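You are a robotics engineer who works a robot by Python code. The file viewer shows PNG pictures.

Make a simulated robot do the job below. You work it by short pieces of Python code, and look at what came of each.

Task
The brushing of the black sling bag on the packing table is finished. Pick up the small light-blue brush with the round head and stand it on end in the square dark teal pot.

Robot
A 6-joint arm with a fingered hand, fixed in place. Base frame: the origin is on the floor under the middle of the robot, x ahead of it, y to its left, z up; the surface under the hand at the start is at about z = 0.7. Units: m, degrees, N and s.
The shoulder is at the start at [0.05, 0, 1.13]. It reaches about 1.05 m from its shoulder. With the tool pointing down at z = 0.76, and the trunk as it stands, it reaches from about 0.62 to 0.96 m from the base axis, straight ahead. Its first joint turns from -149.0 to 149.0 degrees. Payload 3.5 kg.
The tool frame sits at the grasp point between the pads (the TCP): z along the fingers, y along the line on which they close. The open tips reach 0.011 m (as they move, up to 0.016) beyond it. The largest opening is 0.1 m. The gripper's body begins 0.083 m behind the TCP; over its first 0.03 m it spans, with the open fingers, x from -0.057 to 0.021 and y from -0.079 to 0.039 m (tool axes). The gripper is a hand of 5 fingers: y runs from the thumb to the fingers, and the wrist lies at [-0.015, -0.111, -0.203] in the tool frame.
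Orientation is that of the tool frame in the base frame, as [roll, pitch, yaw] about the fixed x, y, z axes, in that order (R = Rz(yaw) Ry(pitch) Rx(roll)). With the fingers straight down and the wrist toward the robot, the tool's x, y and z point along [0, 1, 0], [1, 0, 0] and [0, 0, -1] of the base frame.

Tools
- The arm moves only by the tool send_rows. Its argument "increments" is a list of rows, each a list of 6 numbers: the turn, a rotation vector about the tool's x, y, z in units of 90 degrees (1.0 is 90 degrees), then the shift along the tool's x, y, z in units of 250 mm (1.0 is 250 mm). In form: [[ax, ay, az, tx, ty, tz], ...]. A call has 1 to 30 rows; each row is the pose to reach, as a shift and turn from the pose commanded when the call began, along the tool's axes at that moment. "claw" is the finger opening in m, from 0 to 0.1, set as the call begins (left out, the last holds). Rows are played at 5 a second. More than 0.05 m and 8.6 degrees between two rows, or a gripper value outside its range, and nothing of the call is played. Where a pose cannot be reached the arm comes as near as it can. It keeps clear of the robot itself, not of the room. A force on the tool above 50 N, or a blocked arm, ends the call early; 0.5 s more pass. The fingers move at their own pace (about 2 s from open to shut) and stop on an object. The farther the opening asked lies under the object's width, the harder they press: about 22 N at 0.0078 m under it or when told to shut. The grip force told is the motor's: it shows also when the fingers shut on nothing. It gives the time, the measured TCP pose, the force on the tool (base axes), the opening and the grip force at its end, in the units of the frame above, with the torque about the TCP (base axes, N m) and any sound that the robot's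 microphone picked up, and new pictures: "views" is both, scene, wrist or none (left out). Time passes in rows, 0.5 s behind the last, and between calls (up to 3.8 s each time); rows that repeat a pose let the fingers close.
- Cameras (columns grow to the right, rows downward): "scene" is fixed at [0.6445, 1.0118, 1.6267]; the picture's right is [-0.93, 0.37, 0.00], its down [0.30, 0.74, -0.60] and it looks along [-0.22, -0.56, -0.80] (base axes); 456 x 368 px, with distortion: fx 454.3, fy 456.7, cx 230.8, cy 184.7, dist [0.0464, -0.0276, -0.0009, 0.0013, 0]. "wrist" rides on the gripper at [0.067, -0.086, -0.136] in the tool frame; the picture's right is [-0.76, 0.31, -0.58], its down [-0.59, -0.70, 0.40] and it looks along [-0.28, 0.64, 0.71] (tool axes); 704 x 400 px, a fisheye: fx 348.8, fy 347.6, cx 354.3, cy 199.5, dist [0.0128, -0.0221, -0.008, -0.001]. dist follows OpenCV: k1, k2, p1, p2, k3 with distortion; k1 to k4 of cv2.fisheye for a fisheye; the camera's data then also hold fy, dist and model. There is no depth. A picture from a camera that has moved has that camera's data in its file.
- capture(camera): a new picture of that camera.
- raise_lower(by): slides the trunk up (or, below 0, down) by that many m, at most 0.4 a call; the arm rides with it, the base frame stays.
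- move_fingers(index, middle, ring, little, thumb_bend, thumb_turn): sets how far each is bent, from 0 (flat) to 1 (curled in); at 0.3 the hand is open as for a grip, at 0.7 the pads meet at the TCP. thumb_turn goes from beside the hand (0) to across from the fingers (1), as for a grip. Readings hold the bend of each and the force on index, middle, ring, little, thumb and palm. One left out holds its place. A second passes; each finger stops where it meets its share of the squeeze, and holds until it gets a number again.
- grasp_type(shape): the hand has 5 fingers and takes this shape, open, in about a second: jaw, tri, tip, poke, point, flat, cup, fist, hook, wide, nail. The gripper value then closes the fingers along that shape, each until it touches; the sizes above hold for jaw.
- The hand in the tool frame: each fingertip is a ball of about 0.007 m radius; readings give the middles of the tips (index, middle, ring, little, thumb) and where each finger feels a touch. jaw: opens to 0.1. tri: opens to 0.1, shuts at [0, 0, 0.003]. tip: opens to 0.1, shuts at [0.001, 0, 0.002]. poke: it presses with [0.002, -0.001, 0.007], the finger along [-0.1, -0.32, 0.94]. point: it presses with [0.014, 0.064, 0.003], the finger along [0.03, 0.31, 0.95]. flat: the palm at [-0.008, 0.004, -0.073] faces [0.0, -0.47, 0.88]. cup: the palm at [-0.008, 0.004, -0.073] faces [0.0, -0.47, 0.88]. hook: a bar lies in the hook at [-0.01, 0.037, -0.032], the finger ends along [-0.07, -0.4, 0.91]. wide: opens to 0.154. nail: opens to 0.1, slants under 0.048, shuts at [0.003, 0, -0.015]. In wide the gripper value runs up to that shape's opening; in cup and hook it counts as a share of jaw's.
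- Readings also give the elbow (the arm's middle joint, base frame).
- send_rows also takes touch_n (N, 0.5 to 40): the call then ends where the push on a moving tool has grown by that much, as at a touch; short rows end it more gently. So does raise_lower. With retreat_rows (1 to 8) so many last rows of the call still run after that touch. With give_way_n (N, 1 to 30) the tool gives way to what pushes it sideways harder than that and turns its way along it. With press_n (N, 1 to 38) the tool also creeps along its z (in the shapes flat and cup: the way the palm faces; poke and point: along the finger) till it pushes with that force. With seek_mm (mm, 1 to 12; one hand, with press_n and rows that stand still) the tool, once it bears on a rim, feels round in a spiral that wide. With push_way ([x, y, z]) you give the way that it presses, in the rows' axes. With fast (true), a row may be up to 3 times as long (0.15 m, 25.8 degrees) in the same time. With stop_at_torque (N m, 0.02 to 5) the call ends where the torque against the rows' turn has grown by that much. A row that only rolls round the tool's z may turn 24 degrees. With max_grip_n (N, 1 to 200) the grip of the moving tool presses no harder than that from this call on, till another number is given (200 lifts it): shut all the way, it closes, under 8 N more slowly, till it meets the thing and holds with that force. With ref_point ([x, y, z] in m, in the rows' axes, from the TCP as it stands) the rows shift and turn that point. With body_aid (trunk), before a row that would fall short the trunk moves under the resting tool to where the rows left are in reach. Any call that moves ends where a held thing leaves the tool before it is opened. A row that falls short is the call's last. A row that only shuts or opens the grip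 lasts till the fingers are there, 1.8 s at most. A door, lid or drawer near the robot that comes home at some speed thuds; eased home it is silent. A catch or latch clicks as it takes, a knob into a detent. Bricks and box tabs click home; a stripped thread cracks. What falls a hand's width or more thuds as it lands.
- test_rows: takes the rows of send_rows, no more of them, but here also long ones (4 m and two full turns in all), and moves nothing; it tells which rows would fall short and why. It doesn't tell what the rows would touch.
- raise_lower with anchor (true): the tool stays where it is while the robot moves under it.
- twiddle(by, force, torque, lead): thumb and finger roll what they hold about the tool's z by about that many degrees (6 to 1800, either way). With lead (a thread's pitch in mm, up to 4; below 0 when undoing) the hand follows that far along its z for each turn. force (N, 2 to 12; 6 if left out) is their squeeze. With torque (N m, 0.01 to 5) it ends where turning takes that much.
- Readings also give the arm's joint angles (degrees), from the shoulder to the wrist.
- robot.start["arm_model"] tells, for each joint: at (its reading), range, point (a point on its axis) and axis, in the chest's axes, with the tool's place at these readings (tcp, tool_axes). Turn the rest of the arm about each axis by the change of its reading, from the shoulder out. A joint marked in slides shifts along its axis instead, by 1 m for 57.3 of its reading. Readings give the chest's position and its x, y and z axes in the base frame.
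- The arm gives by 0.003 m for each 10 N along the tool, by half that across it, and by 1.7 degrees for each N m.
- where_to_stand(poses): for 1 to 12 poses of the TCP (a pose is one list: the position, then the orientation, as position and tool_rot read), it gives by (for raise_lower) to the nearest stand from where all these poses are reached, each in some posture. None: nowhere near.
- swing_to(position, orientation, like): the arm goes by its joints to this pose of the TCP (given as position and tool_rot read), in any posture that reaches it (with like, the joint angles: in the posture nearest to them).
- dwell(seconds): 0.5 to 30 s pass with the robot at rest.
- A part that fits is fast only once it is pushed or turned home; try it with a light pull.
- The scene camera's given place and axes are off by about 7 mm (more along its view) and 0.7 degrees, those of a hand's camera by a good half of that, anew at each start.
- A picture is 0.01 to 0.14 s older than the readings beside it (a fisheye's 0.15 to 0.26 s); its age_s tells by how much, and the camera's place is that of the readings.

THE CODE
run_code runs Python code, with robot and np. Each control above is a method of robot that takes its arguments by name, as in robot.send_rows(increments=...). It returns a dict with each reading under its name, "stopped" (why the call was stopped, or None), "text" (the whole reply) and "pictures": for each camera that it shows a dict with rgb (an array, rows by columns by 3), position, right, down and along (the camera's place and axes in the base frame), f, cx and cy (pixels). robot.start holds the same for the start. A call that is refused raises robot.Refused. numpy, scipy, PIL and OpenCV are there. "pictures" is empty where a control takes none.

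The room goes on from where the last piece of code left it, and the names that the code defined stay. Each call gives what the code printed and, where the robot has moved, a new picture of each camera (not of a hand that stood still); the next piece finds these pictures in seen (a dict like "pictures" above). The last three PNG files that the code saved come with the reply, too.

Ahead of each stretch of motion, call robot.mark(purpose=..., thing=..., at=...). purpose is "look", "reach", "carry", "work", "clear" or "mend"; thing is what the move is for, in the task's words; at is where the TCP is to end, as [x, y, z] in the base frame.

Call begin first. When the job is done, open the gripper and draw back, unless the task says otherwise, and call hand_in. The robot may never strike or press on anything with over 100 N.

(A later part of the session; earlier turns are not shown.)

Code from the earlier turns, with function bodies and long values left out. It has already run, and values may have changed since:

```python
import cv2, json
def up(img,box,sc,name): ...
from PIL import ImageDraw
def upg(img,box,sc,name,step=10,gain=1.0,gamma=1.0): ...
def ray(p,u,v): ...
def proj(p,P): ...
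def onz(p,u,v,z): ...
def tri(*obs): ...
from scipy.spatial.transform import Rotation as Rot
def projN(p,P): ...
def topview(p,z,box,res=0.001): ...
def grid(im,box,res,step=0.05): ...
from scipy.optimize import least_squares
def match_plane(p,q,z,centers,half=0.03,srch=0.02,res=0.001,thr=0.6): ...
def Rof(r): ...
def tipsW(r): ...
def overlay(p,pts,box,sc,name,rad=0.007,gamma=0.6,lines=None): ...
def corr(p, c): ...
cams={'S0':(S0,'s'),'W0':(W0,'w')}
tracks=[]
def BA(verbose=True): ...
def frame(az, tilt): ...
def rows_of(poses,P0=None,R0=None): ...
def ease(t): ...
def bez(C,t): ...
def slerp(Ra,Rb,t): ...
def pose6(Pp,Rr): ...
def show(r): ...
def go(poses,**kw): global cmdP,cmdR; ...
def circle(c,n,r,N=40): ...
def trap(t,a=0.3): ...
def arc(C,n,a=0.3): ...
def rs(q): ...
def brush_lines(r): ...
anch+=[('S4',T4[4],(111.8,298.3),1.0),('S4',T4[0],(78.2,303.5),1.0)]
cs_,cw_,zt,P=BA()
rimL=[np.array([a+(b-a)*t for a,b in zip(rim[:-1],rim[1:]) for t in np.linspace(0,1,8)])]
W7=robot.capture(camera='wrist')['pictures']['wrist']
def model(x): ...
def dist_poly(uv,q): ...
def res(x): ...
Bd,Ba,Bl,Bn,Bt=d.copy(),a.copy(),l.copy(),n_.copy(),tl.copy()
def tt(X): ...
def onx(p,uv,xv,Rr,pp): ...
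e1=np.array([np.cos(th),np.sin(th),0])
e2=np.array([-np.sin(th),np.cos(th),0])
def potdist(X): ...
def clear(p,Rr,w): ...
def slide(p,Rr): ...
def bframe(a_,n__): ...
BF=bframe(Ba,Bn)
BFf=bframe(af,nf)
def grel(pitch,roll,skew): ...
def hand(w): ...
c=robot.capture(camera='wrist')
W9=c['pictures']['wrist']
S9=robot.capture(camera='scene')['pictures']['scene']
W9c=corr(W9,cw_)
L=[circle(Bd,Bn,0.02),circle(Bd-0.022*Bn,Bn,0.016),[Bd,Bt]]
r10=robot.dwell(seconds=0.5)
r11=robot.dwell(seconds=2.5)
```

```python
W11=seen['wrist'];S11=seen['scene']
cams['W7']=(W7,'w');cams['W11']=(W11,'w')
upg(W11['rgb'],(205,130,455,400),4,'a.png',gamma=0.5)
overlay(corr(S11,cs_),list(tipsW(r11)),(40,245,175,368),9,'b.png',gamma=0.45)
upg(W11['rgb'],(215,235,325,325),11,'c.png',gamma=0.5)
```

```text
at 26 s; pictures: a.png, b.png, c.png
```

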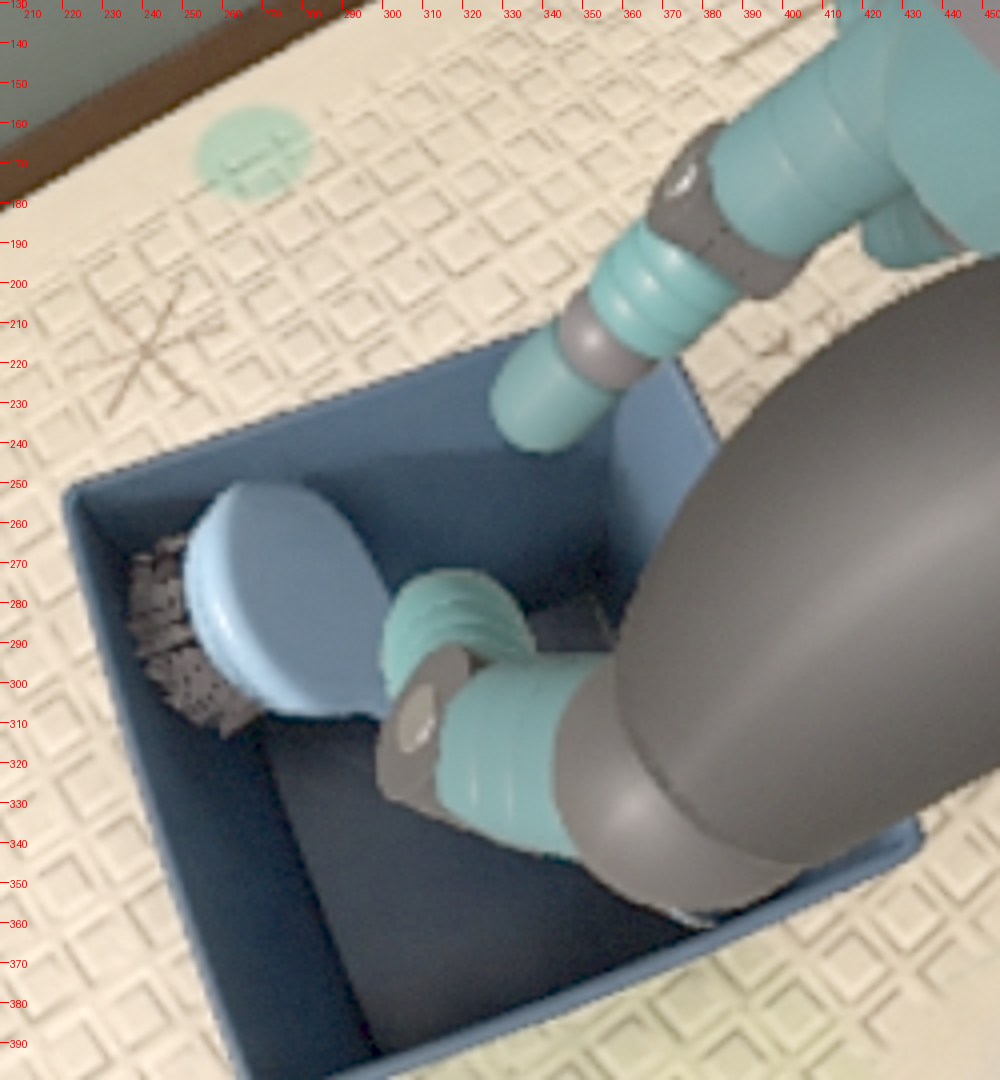

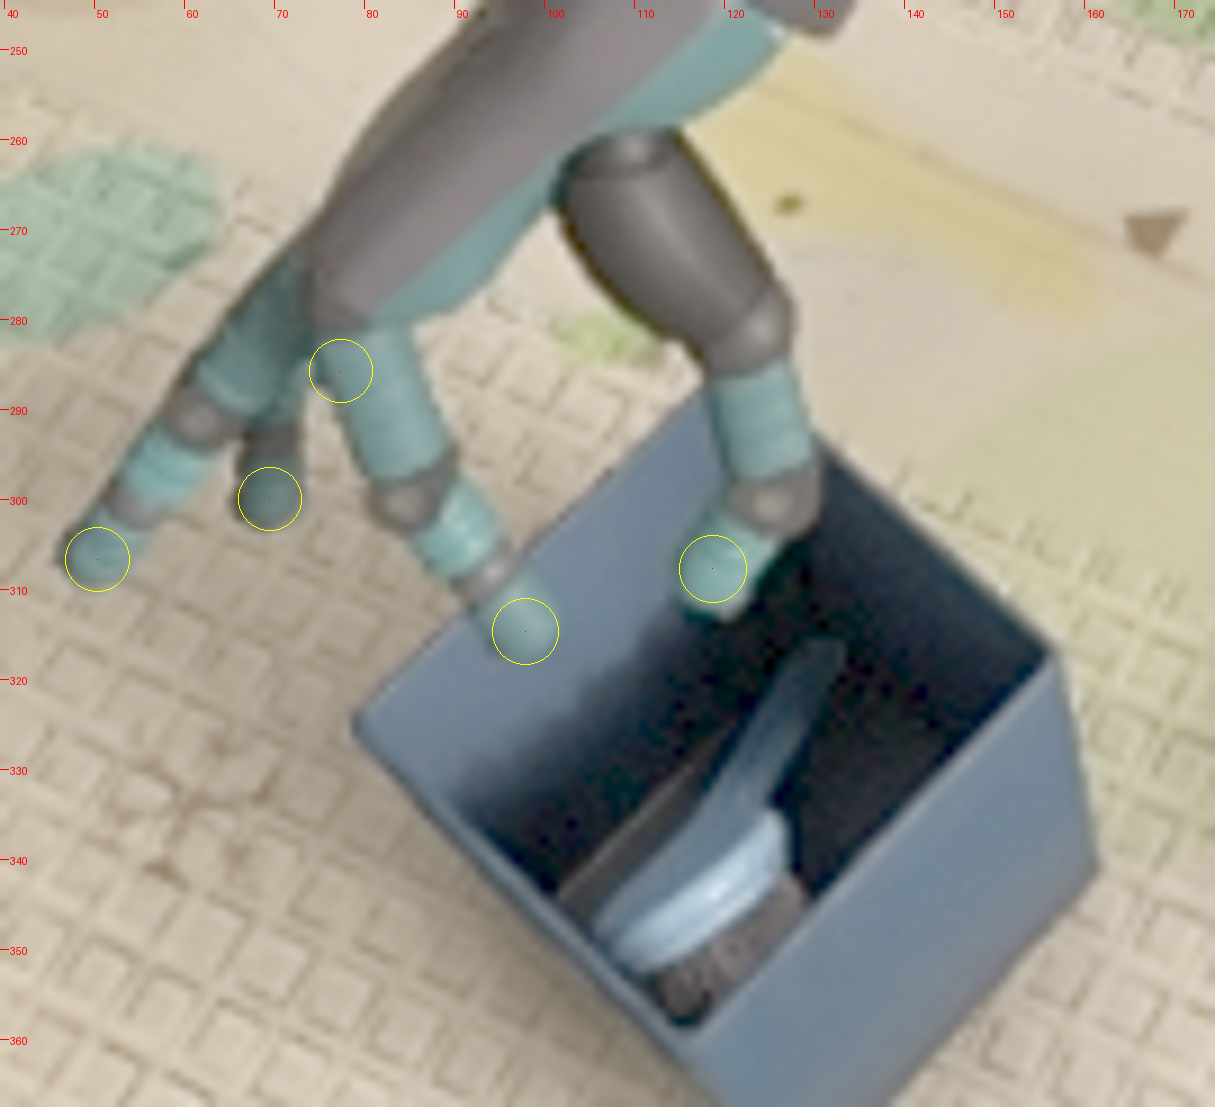

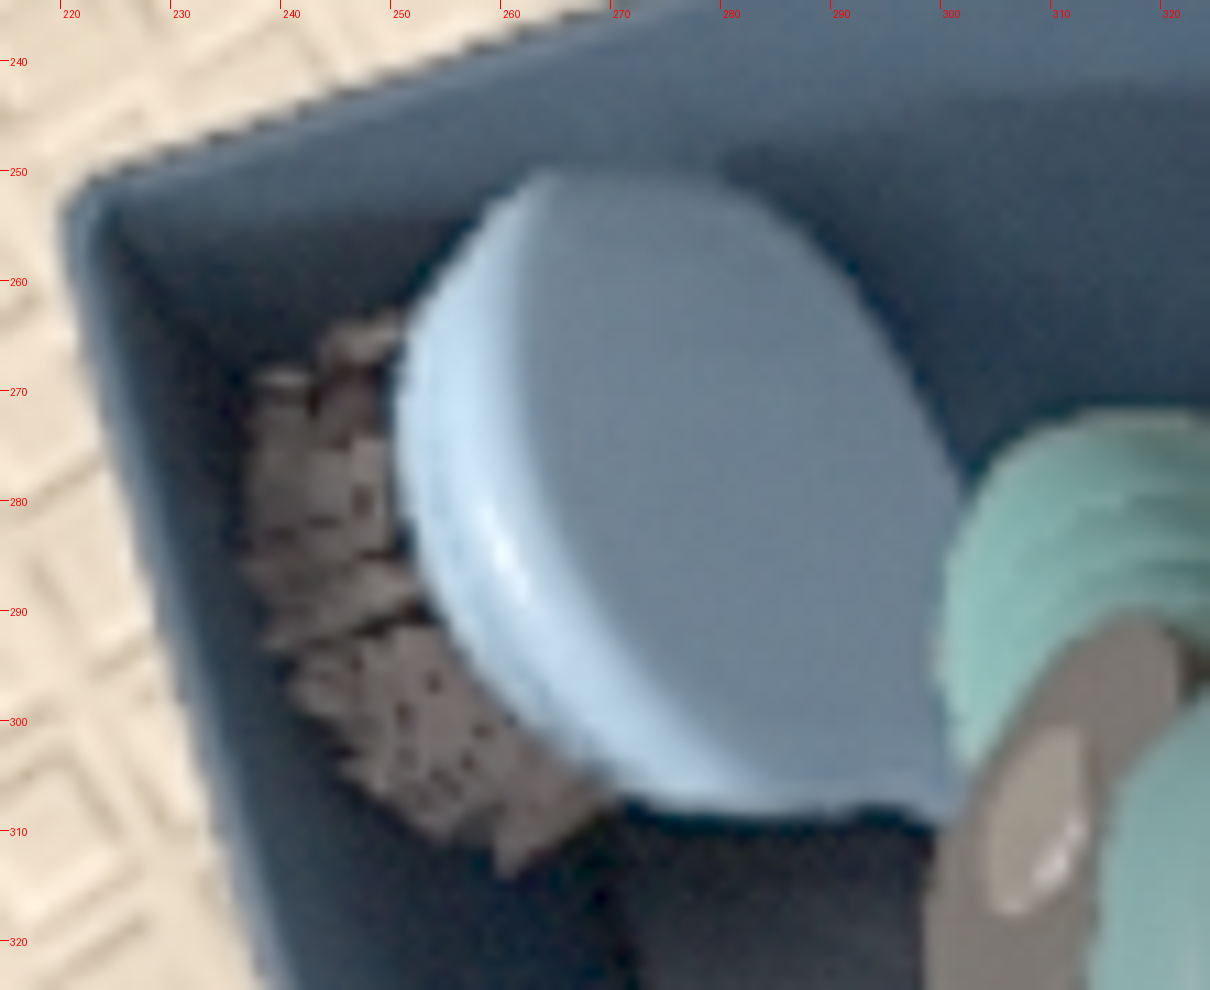

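```python
cams['S11']=(S11,'s');T11=tipsW(r11)
for t in tracks:
    if t[0]=='potC': t[2].extend([('W7',252.5,257,1.0),('W11',219.5,251.7,1.0)])
    if t[0]=='potA': t[2].append(('W11',436,340,1.0))
anch+=[('S11',T11[1],(49.7,306.8),0.8),('S11',T11[2],(69.2,300),0.8),('S11',T11[0],(97.3,314),0.8)]
cs_,cw_,zt,P=BA()
potc=np.mean([P[k] for k in('potA','potB','potC','potD')],0);print(potc);ZR=potc[2]
rim=[P[k] for k in('potA','potB','potC','potD','potA')]
rimL=[np.array([a_+(b_-a_)*t for a_,b_ in zip(rim[:-1],rim[1:]) for t in np.linspace(0,1,8)])]
W7c,W11c,S11c=corr(W7,cw_),corr(W11,cw_),corr(S11,cs_)
# brush frame: x toward head, y right, z toward bristles
tt2=np.linspace(0,2*np.pi,32,endpoint=False)
def ring(z,r): return np.stack([r*np.cos(tt2),r*np.sin(tt2),np.full(32,z)],1)
def sect(sv,hw,th=0.004):
    e=min(hw,0.0035);return np.stack([np.full(32,-sv),np.sign(np.cos(tt2))*(hw-e)+e*np.cos(tt2),th*np.sin(tt2)],1)
prof=[(0.010,0.0171),(0.016,0.0135),(0.022,0.0098),(0.028,0.0075),(0.036,0.0062),(0.06,0.0057),(0.10,0.0065),(0.129,0.0066),(0.134,0.004)]
parts=[np.vstack([ring(-0.004,0.0165),ring(-0.003,0.0187),ring(-0.001,0.0198),ring(0.001,0.02),ring(0.003,0.019),ring(0.008,0.0172)])]
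parts+=[np.vstack([sect(*prof[i]),sect(*prof[i+1])]) for i in range(len(prof)-1)]
padp=np.vstack([ring(0.008,0.015),ring(0.0215,0.0162)])
def hulls(cam,d,F,pp): return [cv2.convexHull(projN(cam,d+q@F.T).astype(np.float32)) for q in pp]
def sd(Hs,q): return -max(cv2.pointPolygonTest(h,(float(q[0]),float(q[1])),True) for h in Hs)
obs=[(W7c,[(291,273),(294,260),(301,252),(312,250.5),(323,254),(333,263),(343,274.5),(353,287),(363,298.5),(295,290),(303,302),(333,315.5),(347,314),(360,312),(420,363),(431,371),(433,354),(444,362)],1.2),
     (W11c,[(250.5,272),(253,261),(259,253),(264,250),(276,250),(285,254),(292,261),(300,276),(252.5,287),(258,297),(266,304),(276,308),(286,308.7),(295,307.7),(373,358),(381,361)],1.2),
     (S11c,[(105.3,347),(107.5,351.3),(110,353),(126.5,337),(125,334.3),(124,332.5),(127,327),(130.5,321.5),(133,317),(130,315.5),(126,319.5),(122,326.5),(118,332.5),(114,337),(109,342),(120,347.7)],0.6)]
padobs=[(W7c,[(274,281),(277,297),(283,310)],2.5),(W11c,[(237,275),(238,290),(245,303),(255,311)],2.5)]
def fitbrush(d0,F0,obs,padobs,floor=True):
    def res(x):
        d=d0+x[:3];F=Rot.from_rotvec(x[3:6]).as_matrix()@F0;r=[]
        for cam,qs,sg in obs:
            Hs=hulls(cam,d,F,parts);r+=[sd(Hs,q)/sg for q in qs]
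        for cam,qs,sg in padobs:
            Hs=hulls(cam,d,F,[padp]);r+=[sd(Hs,q)/sg for q in qs]
        if floor: r.append(((d-0.134*F[:,0])[2]-0.7075)/0.002)
        return np.array(r)
    def jac(x):
        h=[2e-4]*3+[4e-3]*3;return np.stack([(res(x+np.eye(6)[i]*h[i])-res(x-np.eye(6)[i]*h[i]))/(2*h[i]) for i in range(6)],1)
    o=least_squares(res,np.zeros(6),jac=jac,loss='soft_l1',x_scale=[.01]*3+[.1]*3)
    print('cost',o.cost,np.round(o.fun,1))
    return d0+o.x[:3],Rot.from_rotvec(o.x[3:6]).as_matrix()@F0
Bd2,BF2=fitbrush(Bd,BF,obs,padobs)
print(Bd2,Bd,BF2,'lean',np.degrees(np.arccos(BF2[2,0])),'tail',Bd2-0.134*BF2[:,0]-potc)
def drawbrush(cam,d,F,box,sc,name):
    im=overlay(cam,[],box,sc,name,lines=rimL,gamma=0.5);dr=ImageDraw.Draw(im)
    for h in hulls(cam,d,F,parts+[padp]):
        q=[((u_-box[0]+0.5)*sc,(v_-box[1]+0.5)*sc) for u_,v_ in h[:,0]];dr.line(q+q[:1],fill=(255,255,0))
    im.save(name)
drawbrush(W7c,Bd2,BF2,(240,190,520,400),4,'a.png');drawbrush(W11c,Bd2,BF2,(205,190,455,400),4,'b.png');drawbrush(S11c,Bd2,BF2,(70,275,175,368),9,'c.png')
R11=Rof(r11);p11=np.array(r11['position'])
J={'idx DIP':((93,309),(357,215)),'idx PIP':((85.3,299.5),(385,182)),'th IP':((125.5,299.5),(322,313)),'th MCP':((122.5,281.5),(378,321))}
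for k,(a_,b_) in J.items():
    X,e=tri((S11c,*a_),(W11c,*b_));print(k,R11.T@(X-p11),np.round(e,4))
print('mid PIP',onx(S11c,(62,290),-0.011,R11,p11))
```

```text
cost 18.8848471503865 102
scene [ 0.0025 -0.0068 -0.0025] [ 0.6784 -0.3884 -0.1203]
wrist [0.0028 0.0022 0.0035] [0.3215 0.6957 0.4603]
table 0.7005890804119347 0.0012530573956539683
head [0.2919 0.4338 0.7288] [0.0012 0.0019 0.002 ]
tail [0.2541 0.31   0.7008] [0.0016 0.0026 0.0035]
potA [0.7002 0.5704 0.827 ] [0.0012 0.0011 0.0025]
potB [0.6517 0.6582 0.8263] [0.0014 0.0014 0.0022]
potC [0.7384 0.7066 0.8266] [0.0012 0.0011 0.0018]
potD [0.7869 0.6188 0.8258] [0.0015 0.0016 0.0025]
potBbot [0.6584 0.6571 0.7047] [0.0015 0.0016 0.0027]
S0 [-0.2069  0.0676]
S0 [0.1741 0.1241]
S0 [ 0.8917 -0.288 ]
W0 [-0.3355 -3.8813]
W0 [-0.3667 -2.6446]
W0 [-0.4951 -1.4958]
W0 [ 2.6584 -6.0047]
W1 [ 2.0908 -2.8548]
W1 [ 2.0939 -1.4563]
S4 [ 0.227 -0.18 ]
S4 [ 0.9141 -0.3056]
S11 [ 0.3604 -0.2633]
S11 [-0.0037 -0.2018]
S11 [0.2884 0.5557]
[0.7193 0.6385 0.8264]
cost 26.192444380590107 [-1.  -0.2 -1.2 -2.3 -1.5 -1.6 -1.1 -0.2 -0.2  0.1  0.7  3.5  0.6 -5.4
  0.5  0.9 -1.  -1.  -0.2  1.4  1.5  1.7  1.3  1.5  1.5  0.6 -0.3 -0.4
 -0.7 -0.1  0.  -0.7 -0.6 -0.6  0.5 -0.6 -0.3  1.4  1.8 -1.1 -1.4 -1.
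  0.3  0.4  0.5  0.3  0.9  1.6  1.2 -0.2  0.8  0.4  0.9  0.7  0.3  0.1
  0.3  0.2]
[0.7342 0.6699 0.8096] [0.7328 0.6708 0.8081] [[ 0.2163  0.949  -0.2293]
 [ 0.6144  0.0502  0.7874]
 [ 0.7588 -0.3112 -0.5722]] lean 40.644755263779835 tail [-0.0141 -0.0509 -0.1185]
idx DIP [ 0.0053  0.0256 -0.0087] [0.0006 0.0006]
idx PIP [ 0.0094  0.0304 -0.0331] [0.0009 0.0009]
th IP [ 0.0053 -0.0325 -0.0129] [0.0018 0.0018]
th MCP [ 0.0003 -0.0375 -0.0454] [0.0005 0.0005]
mid PIP [-0.011   0.0713 -0.0489]
at 26 s; pictures: a.png, b.png, c.png
```

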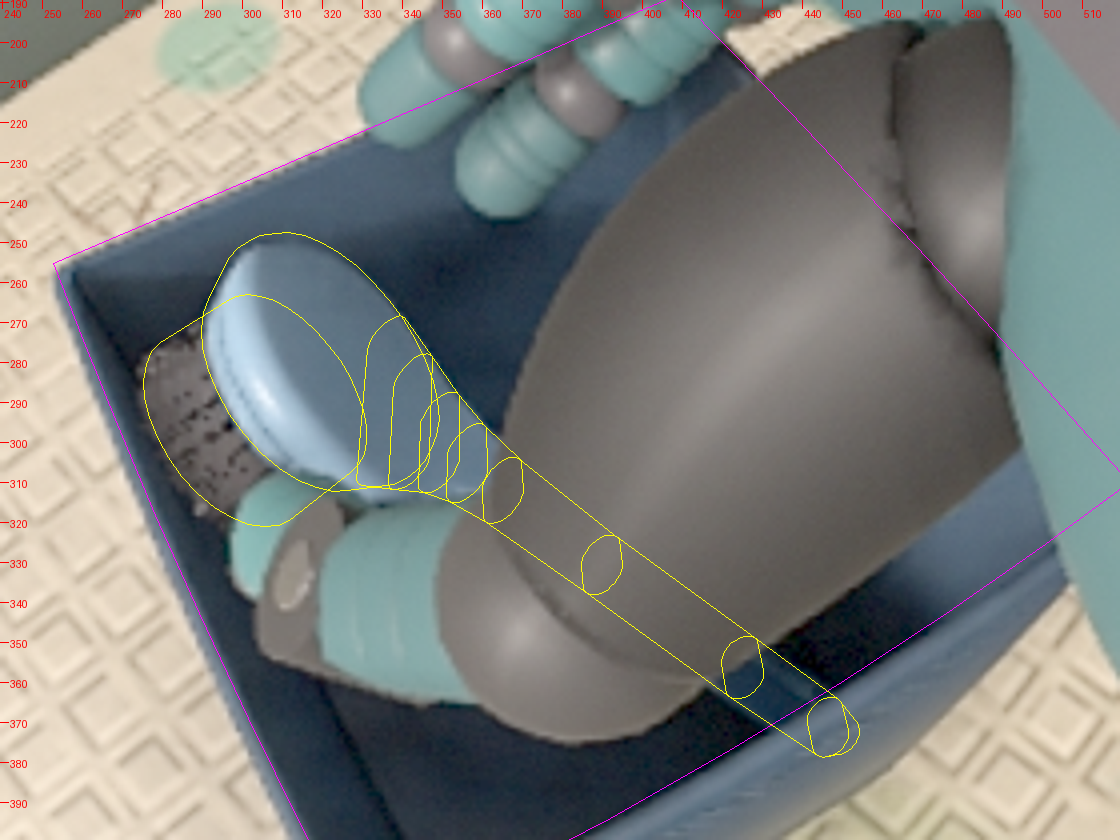

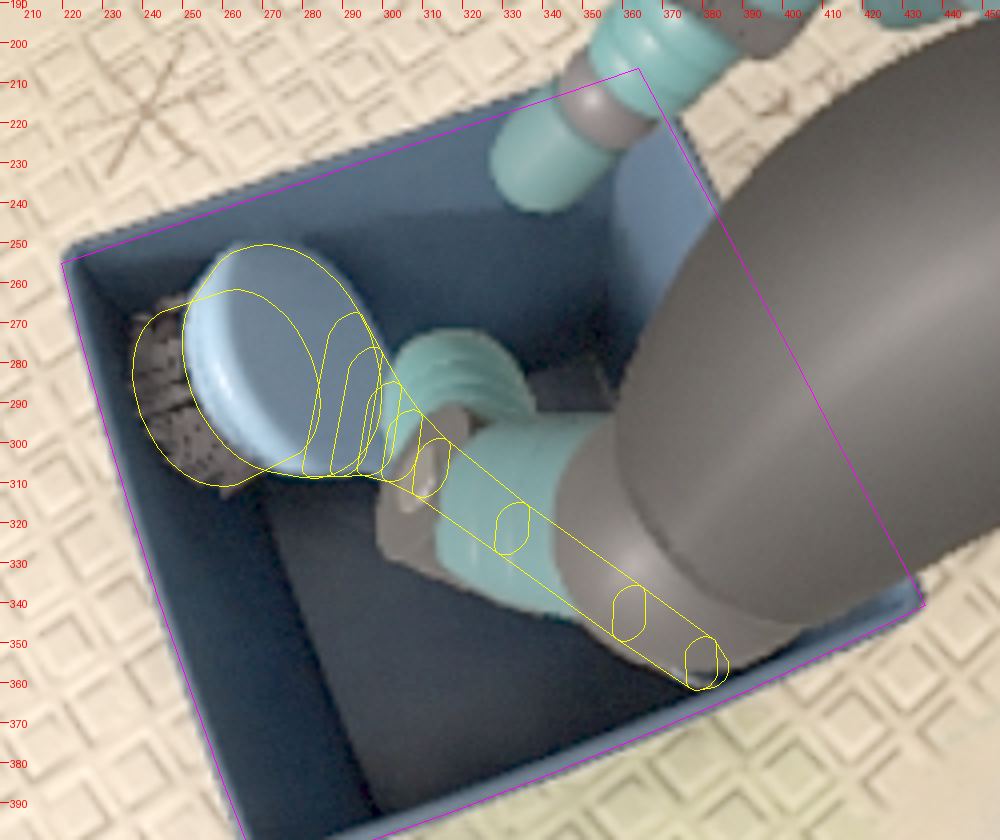

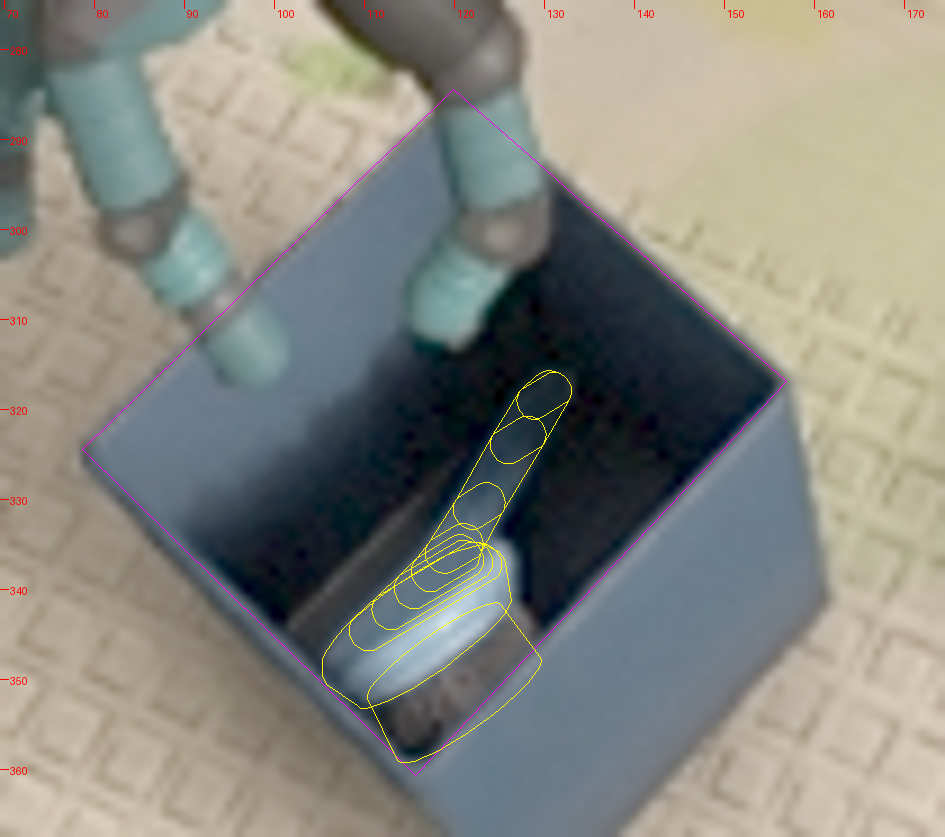

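```python
def hand(w):
    dl=(0.0236-w)/2
    it=[0.0058,0.0208-dl,0.004];idp=[0.0058,0.0256-dl*0.9,-0.0087];ip=[0.0094,0.0304-dl*0.55,-0.033];im=[0.009,0.028,-0.078]
    tt_=[0.0055,-0.0179+dl,0.001];ti=[0.005,-0.0325+dl*0.8,-0.0129];tm=[0.002,-0.039+dl*0.4,-0.047];tc=[0,-0.024,-0.09];tmid=[0,-0.032+dl*0.2,-0.068]
    mm=np.array([-0.010,0.032,-0.08]);rm=np.array([-0.028,0.026,-0.084]);lm=np.array([-0.047,0.014,-0.09])
    C=[('it',it,idp,.007),('im',idp,ip,.008),('ip',ip,im,.0085),('mid',mm,[-0.0116,0.1025,-0.0219],.0085),('ring',rm,[-0.032,0.094,-0.028],.008),('lit',lm,[-0.053,0.073,-0.043],.008),
       ('tt',tt_,ti,.008),('tm',ti,tm,.0085),('tM',tm,tm,.0105),('tc',tmid,tc,.013),('palm',lm+[0,-0.008,-0.002],[-0.045,-0.045,-0.118],.013),('palm2',lm+[0,-0.008,-0.002],[0,0.015,-0.085],.013)]
    N=[];X=[];Rd=[]
    for nme,a_,b_,r_ in C:
        for t in np.linspace(0,1,15): N.append(nme);X.append(np.array(a_)*(1-t)+np.array(b_)*t);Rd.append(r_)
    return N,np.array(X),np.array(Rd)
HM={}
pin=np.array([0.0057,0.0012,0.001])
Df=np.r_[(potc+0.0218*e2)[:2],0.8275]
for s_ in(0.027,0.030,0.033):
    best=[]
    for pitch in range(8,32,2):
        for roll in range(-21,10,3):
            for skew in(-6,-3,0,3,6):
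                Gr=grel(pitch,roll,skew);off=np.array([-s_,0,0])-Gr@pin
                Rr=BF2@Gr;p=Bd2+BF2@off;Rf=BFf@Gr;pf=Df+BFf@off
                if slide(p,Rr)>18.85 or slide(pf,Rf)>18.85: continue
                c=clear(p,Rr,0.0236);c2,sh=max((clear(pf+sh*e1,Rf,0.022),sh) for sh in np.arange(-0.012,0.021,0.002))
                best.append((min(c[0],c2[0]),pitch,roll,skew,round(float(c[0]),4),c[1],round(float(c2[0]),4),c2[1],round(float(sh),3),round(float(slide(p,Rr)),1),round(float(slide(pf,Rf)),1)))
    best.sort(reverse=True);print(s_)
    for b_ in best[:5]+[q for q in best if q[3]==0][:4]: print('  ',b_[1:])
```

```text
0.027
   (16, -9, -3, 0.002, 'ip', 0.0021, 'im', 0.014, 18.6, 17.5)
   (18, -12, 0, 0.0034, 'ip', 0.0019, 'tM', 0.014, 18.8, 17.1)
   (16, -9, 0, 0.0017, 'ip', 0.0019, 'tM', 0.012, 18.8, 17.6)
   (18, -15, 0, 0.0053, 'ip', 0.0016, 'im', 0.016, 18.6, 16.8)
   (20, -15, 0, 0.0046, 'ip', 0.0016, 'im', 0.016, 18.8, 16.7)
   (18, -12, 0, 0.0034, 'ip', 0.0019, 'tM', 0.014, 18.8, 17.1)
   (16, -9, 0, 0.0017, 'ip', 0.0019, 'tM', 0.012, 18.8, 17.6)
   (18, -15, 0, 0.0053, 'ip', 0.0016, 'im', 0.016, 18.6, 16.8)
   (20, -15, 0, 0.0046, 'ip', 0.0016, 'im', 0.016, 18.8, 16.7)
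0.03
   (20, -9, -6, 0.0023, 'ip', 0.0023, 'tM', 0.014, 18.7, 17.4)
   (18, -9, -3, 0.0028, 'ip', 0.002, 'im', 0.014, 18.7, 17.5)
   (22, -9, -6, 0.0017, 'ip', 0.0023, 'tM', 0.014, 18.8, 17.3)
   (20, -15, 0, 0.0051, 'ip', 0.0015, 'im', 0.016, 18.7, 16.8)
   (18, -15, 0, 0.0036, 'ip', 0.0015, 'tM', 0.016, 18.5, 16.8)
   (20, -15, 0, 0.0051, 'ip', 0.0015, 'im', 0.016, 18.7, 16.8)
   (18, -15, 0, 0.0036, 'ip', 0.0015, 'tM', 0.016, 18.5, 16.8)
   (18, -12, 0, 0.0023, 'ip', 0.0014, 'tM', 0.014, 18.7, 17.1)
   (16, -15, 0, 0.002, 'ip', 0.0013, 'tM', 0.016, 18.3, 16.8)
0.033
   (22, -9, -6, 0.0031, 'ip', 0.0022, 'tM', 0.014, 18.8, 17.4)
   (20, -9, -3, 0.0023, 'ip', 0.0015, 'ip', 0.014, 18.8, 17.5)
   (20, -12, 0, 0.0017, 'ip', 0.0014, 'tM', 0.014, 18.8, 17.1)
   (20, -15, 0, 0.003, 'ip', 0.0014, 'im', 0.016, 18.7, 16.8)
   (18, -15, 0, 0.0013, 'ip', 0.0014, 'tM', 0.016, 18.4, 16.8)
   (20, -12, 0, 0.0017, 'ip', 0.0014, 'tM', 0.014, 18.8, 17.1)
   (20, -15, 0, 0.003, 'ip', 0.0014, 'im', 0.016, 18.7, 16.8)
   (18, -15, 0, 0.0013, 'ip', 0.0014, 'tM', 0.016, 18.4, 16.8)
   (22, -21, 0, 0.0043, 'tM', 0.0003, 'tM', 0.018, 18.7, 16.2)
at 26 s; pictures: none, as the robot has not moved
```

```python
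s_=0.030;Gr=grel(19,-13,-1);off=np.array([-s_,0,0])-Gr@pin
Rm=BF2@Gr;Gm=Bd2+BF2@off
print(Gm,Rm,slide(Gm,Rm),clear(Gm,Rm,0.0236))
allp=np.vstack(parts+[padp]+[0.5*(q[:32]+q[32:64]) for q in parts[1:]])
def bclear(p,Rr,d,F,w=0.0236):
    if w not in HM: HM[w]=hand(w)
    N,X,Rd=HM[w];Xw=p+X@Rr.T;Bw=d+allp@F.T
    c=np.linalg.norm(Xw[:,None]-Bw[None],axis=2).min(1)-Rd;i=c.argmin();return round(float(c[i]),4),N[i]
# rows are counted from the commanded pose: take the measured one as its stand-in
cmdP,cmdR=p11.copy(),R11.copy()
dirn=-Rm[:,2]*0.8+np.array([0,0,0.2]);dirn/=np.linalg.norm(dirn)
mid=Gm+0.025*dirn
p0,R0=cmdP.copy(),cmdR.copy();n=7
pathM=[(bez([p0,mid+0.028*dirn,mid],ease(i/n)),slerp(R0,Rm,min(1,1.3*ease(i/n)))) for i in range(1,n+1)]
for q,Rr in pathM+[(Gm+t*dirn,Rm) for t in(0.02,0.015,0.01,0.005,0)]: print(q,round(float(clear(q,Rr,0.0236)[0]),4),clear(q,Rr,0.0236)[1],bclear(q,Rr,Bd2,BF2))
print(robot.test_rows(increments=rows_of(pathM+[(Gm,Rm)]))['text'])
```

```text
[0.7256 0.6463 0.7849] [[ 0.1851  0.9799 -0.0743]
 [ 0.8364 -0.1174  0.5354]
 [ 0.5159 -0.1612 -0.8414]] 18.6642057594412 (np.float64(0.0041563886169034975), 'ip')
[0.7253 0.6283 0.8633] 0.0355 it (0.0503, 'tt')
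[0.7262 0.6273 0.8541] 0.0284 it (0.044, 'tt')
[0.7271 0.627  0.8414] 0.0189 im (0.0354, 'tt')
[0.7276 0.6285 0.8282] 0.0116 im (0.0265, 'tt')
[0.7275 0.6313 0.8171] 0.0085 im (0.0184, 'tt')
[0.7273 0.6341 0.8098] 0.007 im (0.0131, 'tt')
[0.7271 0.6353 0.8073] 0.0062 ip (0.0113, 'tt')
[0.7268 0.6375 0.8028] 0.0057 ip (0.0083, 'tt')
[0.7265 0.6397 0.7983] 0.0054 ip (0.006, 'tt')
[0.7262 0.6419 0.7939] 0.0049 ip (0.0045, 'tt')
[0.7259 0.6441 0.7894] 0.0045 ip (0.0037, 'tt')
[0.7256 0.6463 0.7849] 0.0042 ip (0.0039, 'tt')
rows 8 max step 0.025 1.62
every row is in reach
fingertips at the last pose, as now bent (base frame): [[0.748, 0.651, 0.781], [0.826, 0.614, 0.781], [0.797, 0.604, 0.769], [0.781, 0.582, 0.774], [0.71, 0.654, 0.79]]
at 26 s; pictures: scene, wrist
```

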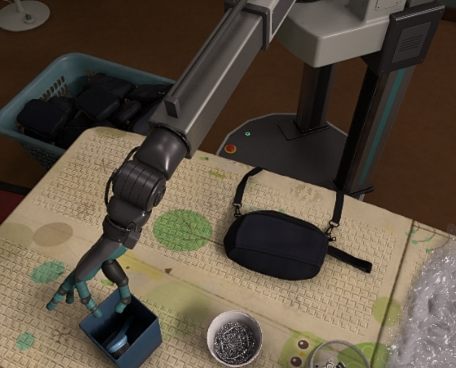

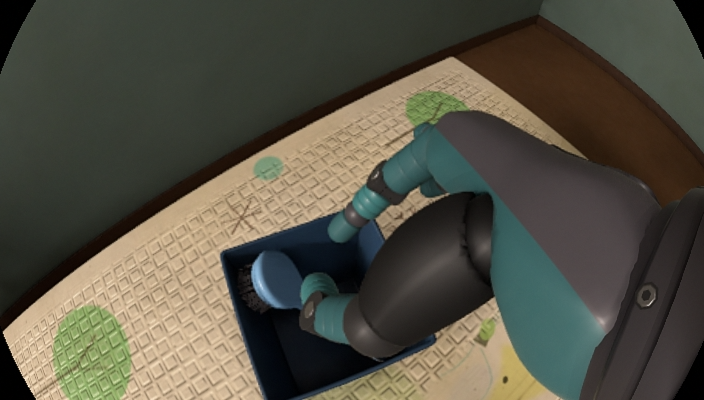

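```python
robot.mark(purpose='mend',thing='small light-blue brush',at=[float(v) for v in Gm])
r12=go(pathM);print(mid)
```

```text
rows 7 max step 0.0133 1.62
clock: 28.1
position: [0.7276, 0.6363, 0.8078]
tool_rot: [-169.2, -31.3, 77.9]
force: [0.2, 0.1, 0.2]
ft_torque: [0.01, 0.04, 0.02]
gripper_width: 0.043
grip_force: 0.0
shape: fingers
bend: [0.59, 0.0, 0.06, 0.02, 0.13, 1.0]
finger forces: [0.1, 0.0, 0.0, 0.0, 0.0, 0.0]
fingertips: [[0.0058, 0.0208, 0.0043], [-0.0116, 0.1025, -0.0219], [-0.0324, 0.0874, -0.0212], [-0.0529, 0.0714, -0.0369], [0.0083, -0.0372, 0.0026]]
joint angles: [-42.0, 79.8, 0.0, 18.2, -7.3, -40.3, 65.5]
elbow: [0.5584, 0.4568, 1.0064]
joints allow a turn about the tool's z of: [10.0, -30.0]
trunk travel left (down, up): [-0.625, 0.085]
chest position: [-0.0003, 0.0014, 1.1292]
chest axes: [[1.0, 0.0, 0.0006], [0.0, 1.0, -0.0019], [-0.0006, 0.0019, 1.0]]
[0.7271 0.6353 0.8073]
at 28 s; pictures: scene, wrist
```

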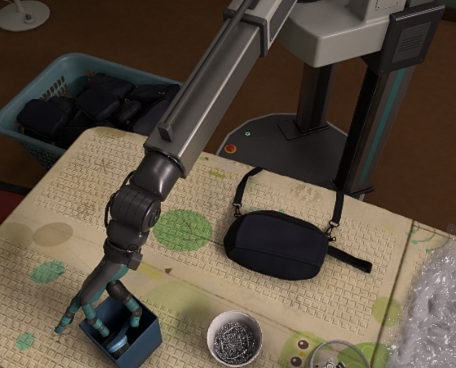

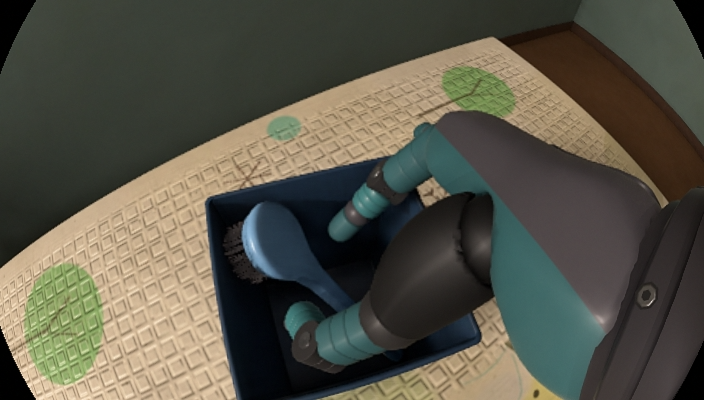

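```python
W12=seen['wrist'];S12=seen['scene'];W12c,S12c=corr(W12,cw_),corr(S12,cs_)
drawbrush(W12c,Bd2,BF2,(195,140,495,400),4,'a.png')
overlay(S12c,list(tipsW(r12)),(45,255,175,368),9,'b.png',gamma=0.45)
upg(W12['rgb'],(195,140,495,400),4,'c.png',gamma=0.5)
```

```text
at 28 s; pictures: a.png, b.png, c.png
```

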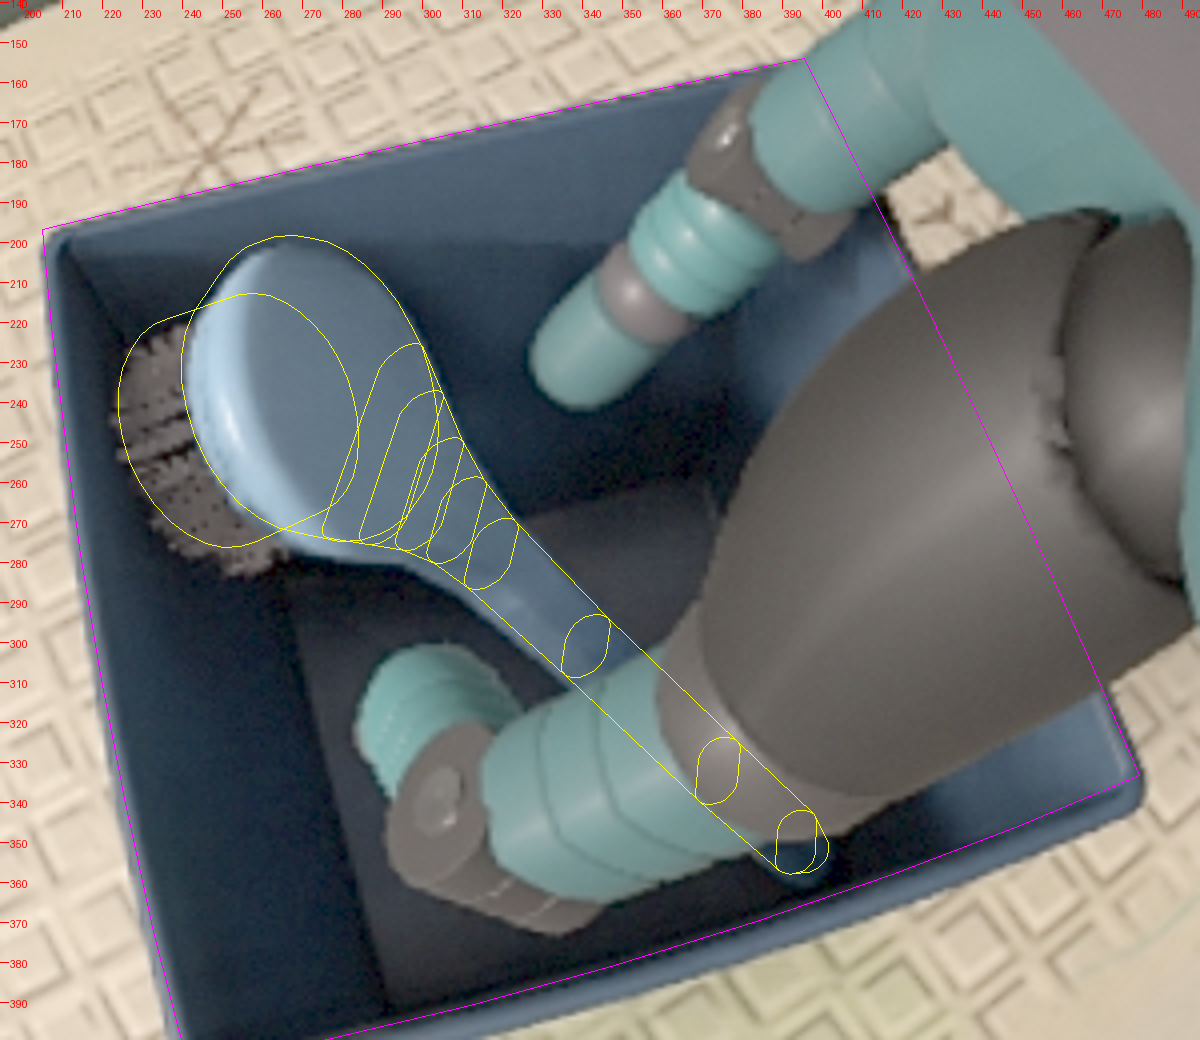

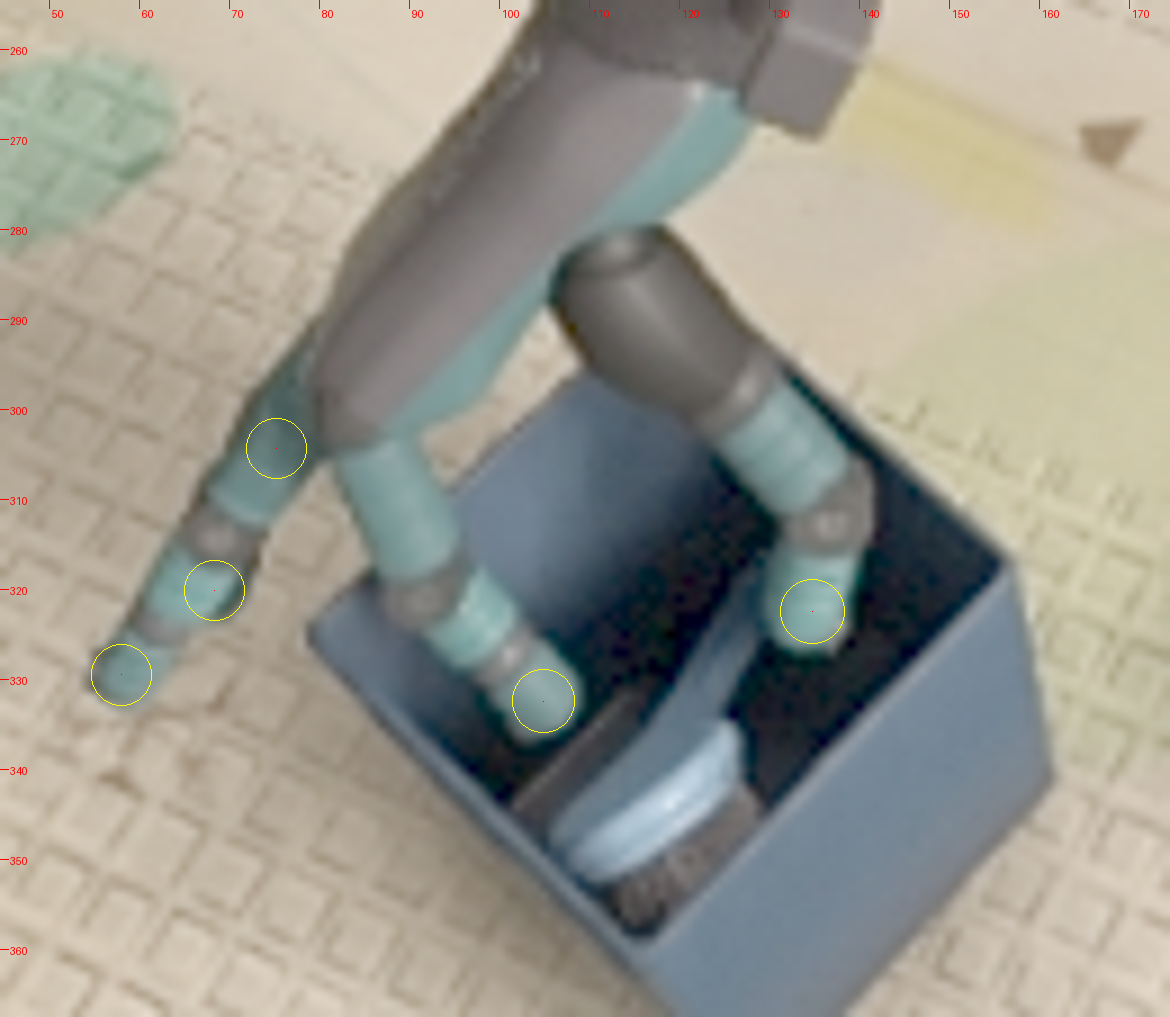

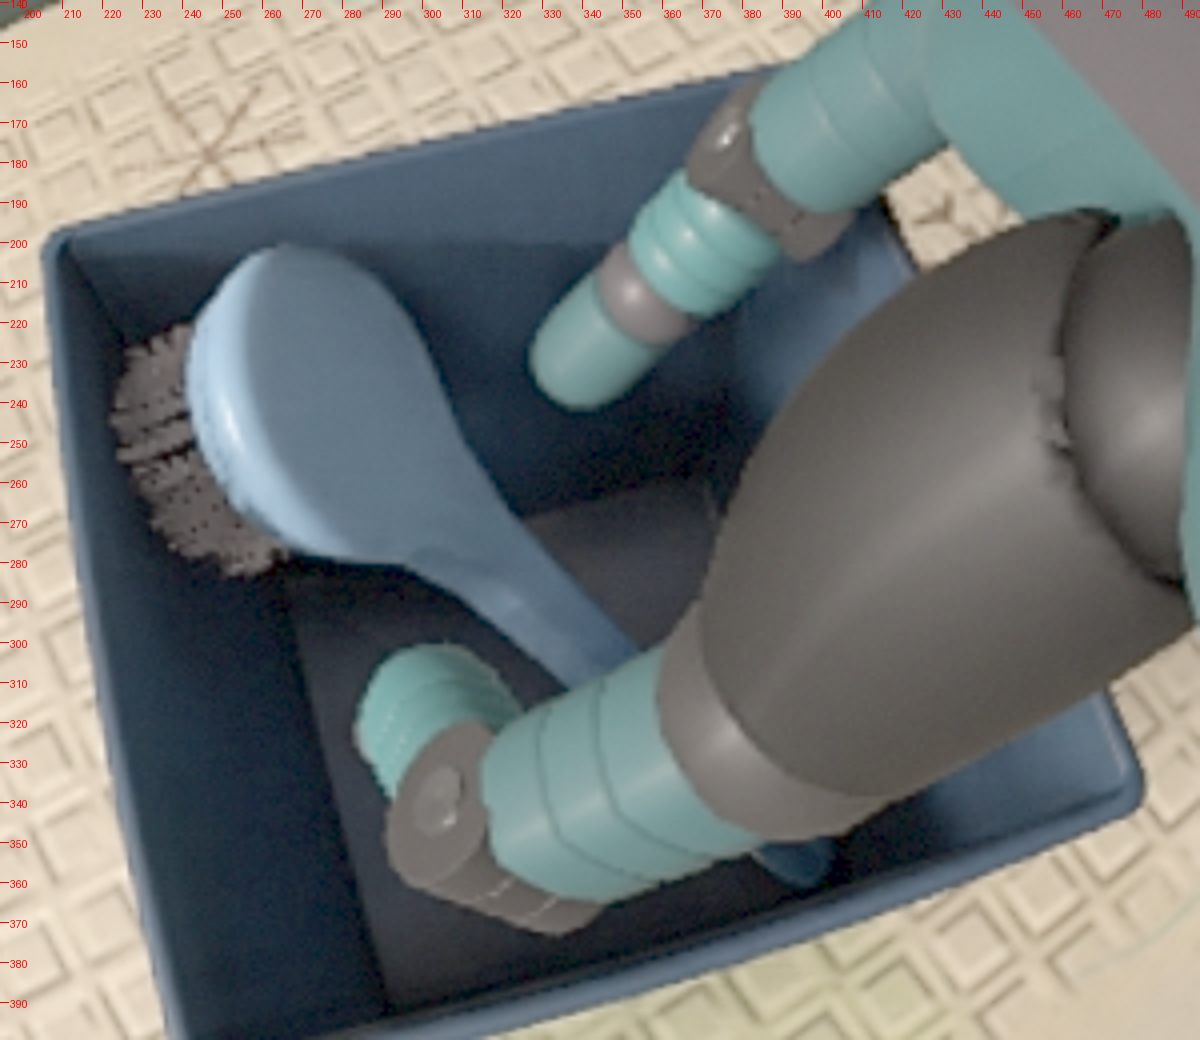

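```python
r13=robot.move_fingers(index=0.59,middle=0.0,ring=0.0,little=0.0,thumb_bend=0.60,thumb_turn=1.0);print(r13['text'])
```

```text
clock: 29.4
position: [0.7277, 0.6362, 0.8079]
tool_rot: [-169.2, -31.3, 77.8]
force: [0.0, 0.4, -0.2]
mean force: [0.12, -0.06, -0.06]
ft_torque: [0.02, 0.01, 0.02]
gripper_width: 0.057
grip_force: 0.0
shape: fingers
bend: [0.6, 0.0, 0.01, 0.01, 0.1, 1.0]
finger forces: [0.0, 0.1, 0.0, 0.0, 0.0, 0.1]
fingertips: [[0.0059, 0.0201, 0.0039], [-0.0116, 0.1025, -0.0219], [-0.0318, 0.093, -0.0262], [-0.0523, 0.0725, -0.0386], [0.0052, -0.0509, 0.005]]
joint angles: [-42.0, 79.8, 0.0, 18.2, -7.3, -40.3, 65.5]
elbow: [0.5584, 0.4568, 1.0064]
trunk travel left (down, up): [-0.625, 0.085]
chest position: [-0.0003, 0.0014, 1.1292]
chest axes: [[1.0, 0.0, 0.0006], [0.0, 1.0, -0.0019], [-0.0006, 0.0019, 1.0]]
at 29 s; pictures: scene, wrist
```

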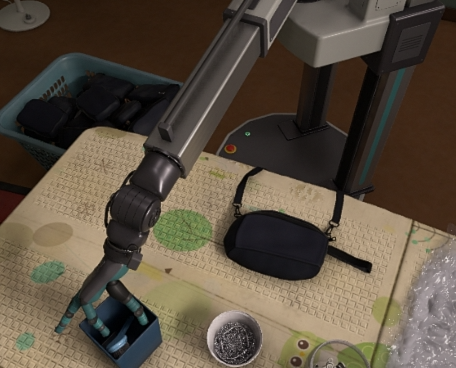

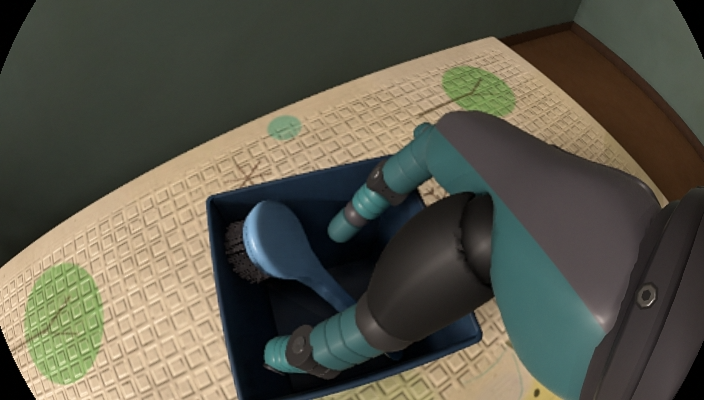

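```python
r14=robot.dwell(seconds=0.5);print(r14['text'])
print(potdist(tipsW(r14)))
```

```text
clock: 29.9
position: [0.7277, 0.6362, 0.8079]
tool_rot: [-169.2, -31.3, 77.8]
force: [0.8, -0.5, 0.2]
mean force: [0.43, 0.06, -0.02]
ft_torque: [-0.01, -0.01, 0.01]
gripper_width: 0.0584
grip_force: 0.1
shape: fingers
bend: [0.59, 0.0, 0.0, 0.01, 0.11, 1.0]
finger forces: [0.0, 0.0, 0.0, 0.0, 0.0, 0.0]
fingertips: [[0.0061, 0.021, 0.0037], [-0.0116, 0.1025, -0.0219], [-0.0318, 0.093, -0.0262], [-0.0523, 0.0725, -0.0386], [0.003, -0.0519, 0.0051]]
joint angles: [-42.0, 79.8, 0.0, 18.2, -7.3, -40.3, 65.5]
elbow: [0.5584, 0.4568, 1.0064]
trunk travel left (down, up): [-0.625, 0.085]
chest position: [-0.0003, 0.0014, 1.1292]
chest axes: [[1.0, 0.0, 0.0006], [0.0, 1.0, -0.0019], [-0.0006, 0.0019, 1.0]]
[0.0185 0.0456 0.0455 0.0519 0.0133]
at 30 s; pictures: scene, wrist
```

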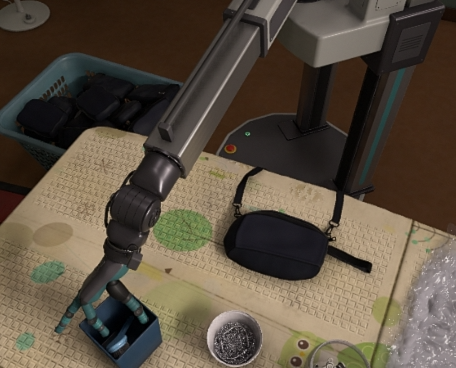

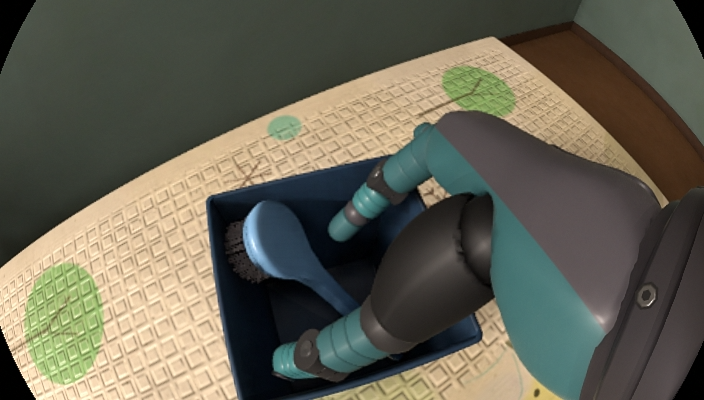

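```python
r15=robot.dwell(seconds=1.5);print(r15['text'])
print(potdist(tipsW(r15)))
```

```text
clock: 31.4
position: [0.7277, 0.6362, 0.8079]
tool_rot: [-169.2, -31.3, 77.8]
force: [-0.1, 0.5, 0.4]
mean force: [-0.08, 0.04, 0.13]
ft_torque: [-0.01, 0.0, 0.0]
gripper_width: 0.0564
grip_force: 0.0
shape: fingers
bend: [0.6, 0.0, 0.0, 0.01, 0.11, 1.0]
finger forces: [0.1, 0.0, 0.0, 0.0, 0.1, 0.0]
fingertips: [[0.0061, 0.0199, 0.0043], [-0.0116, 0.1025, -0.0219], [-0.0314, 0.0954, -0.0284], [-0.0523, 0.0725, -0.0386], [0.0061, -0.0516, 0.0047]]
joint angles: [-42.0, 79.8, 0.0, 18.2, -7.3, -40.3, 65.5]
elbow: [0.5584, 0.4568, 1.0064]
trunk travel left (down, up): [-0.625, 0.085]
chest position: [-0.0003, 0.0014, 1.1292]
chest axes: [[1.0, 0.0, 0.0006], [0.0, 1.0, -0.0019], [-0.0006, 0.0019, 1.0]]
[0.0193 0.0456 0.048  0.0519 0.0152]
at 31 s; pictures: scene, wrist
```

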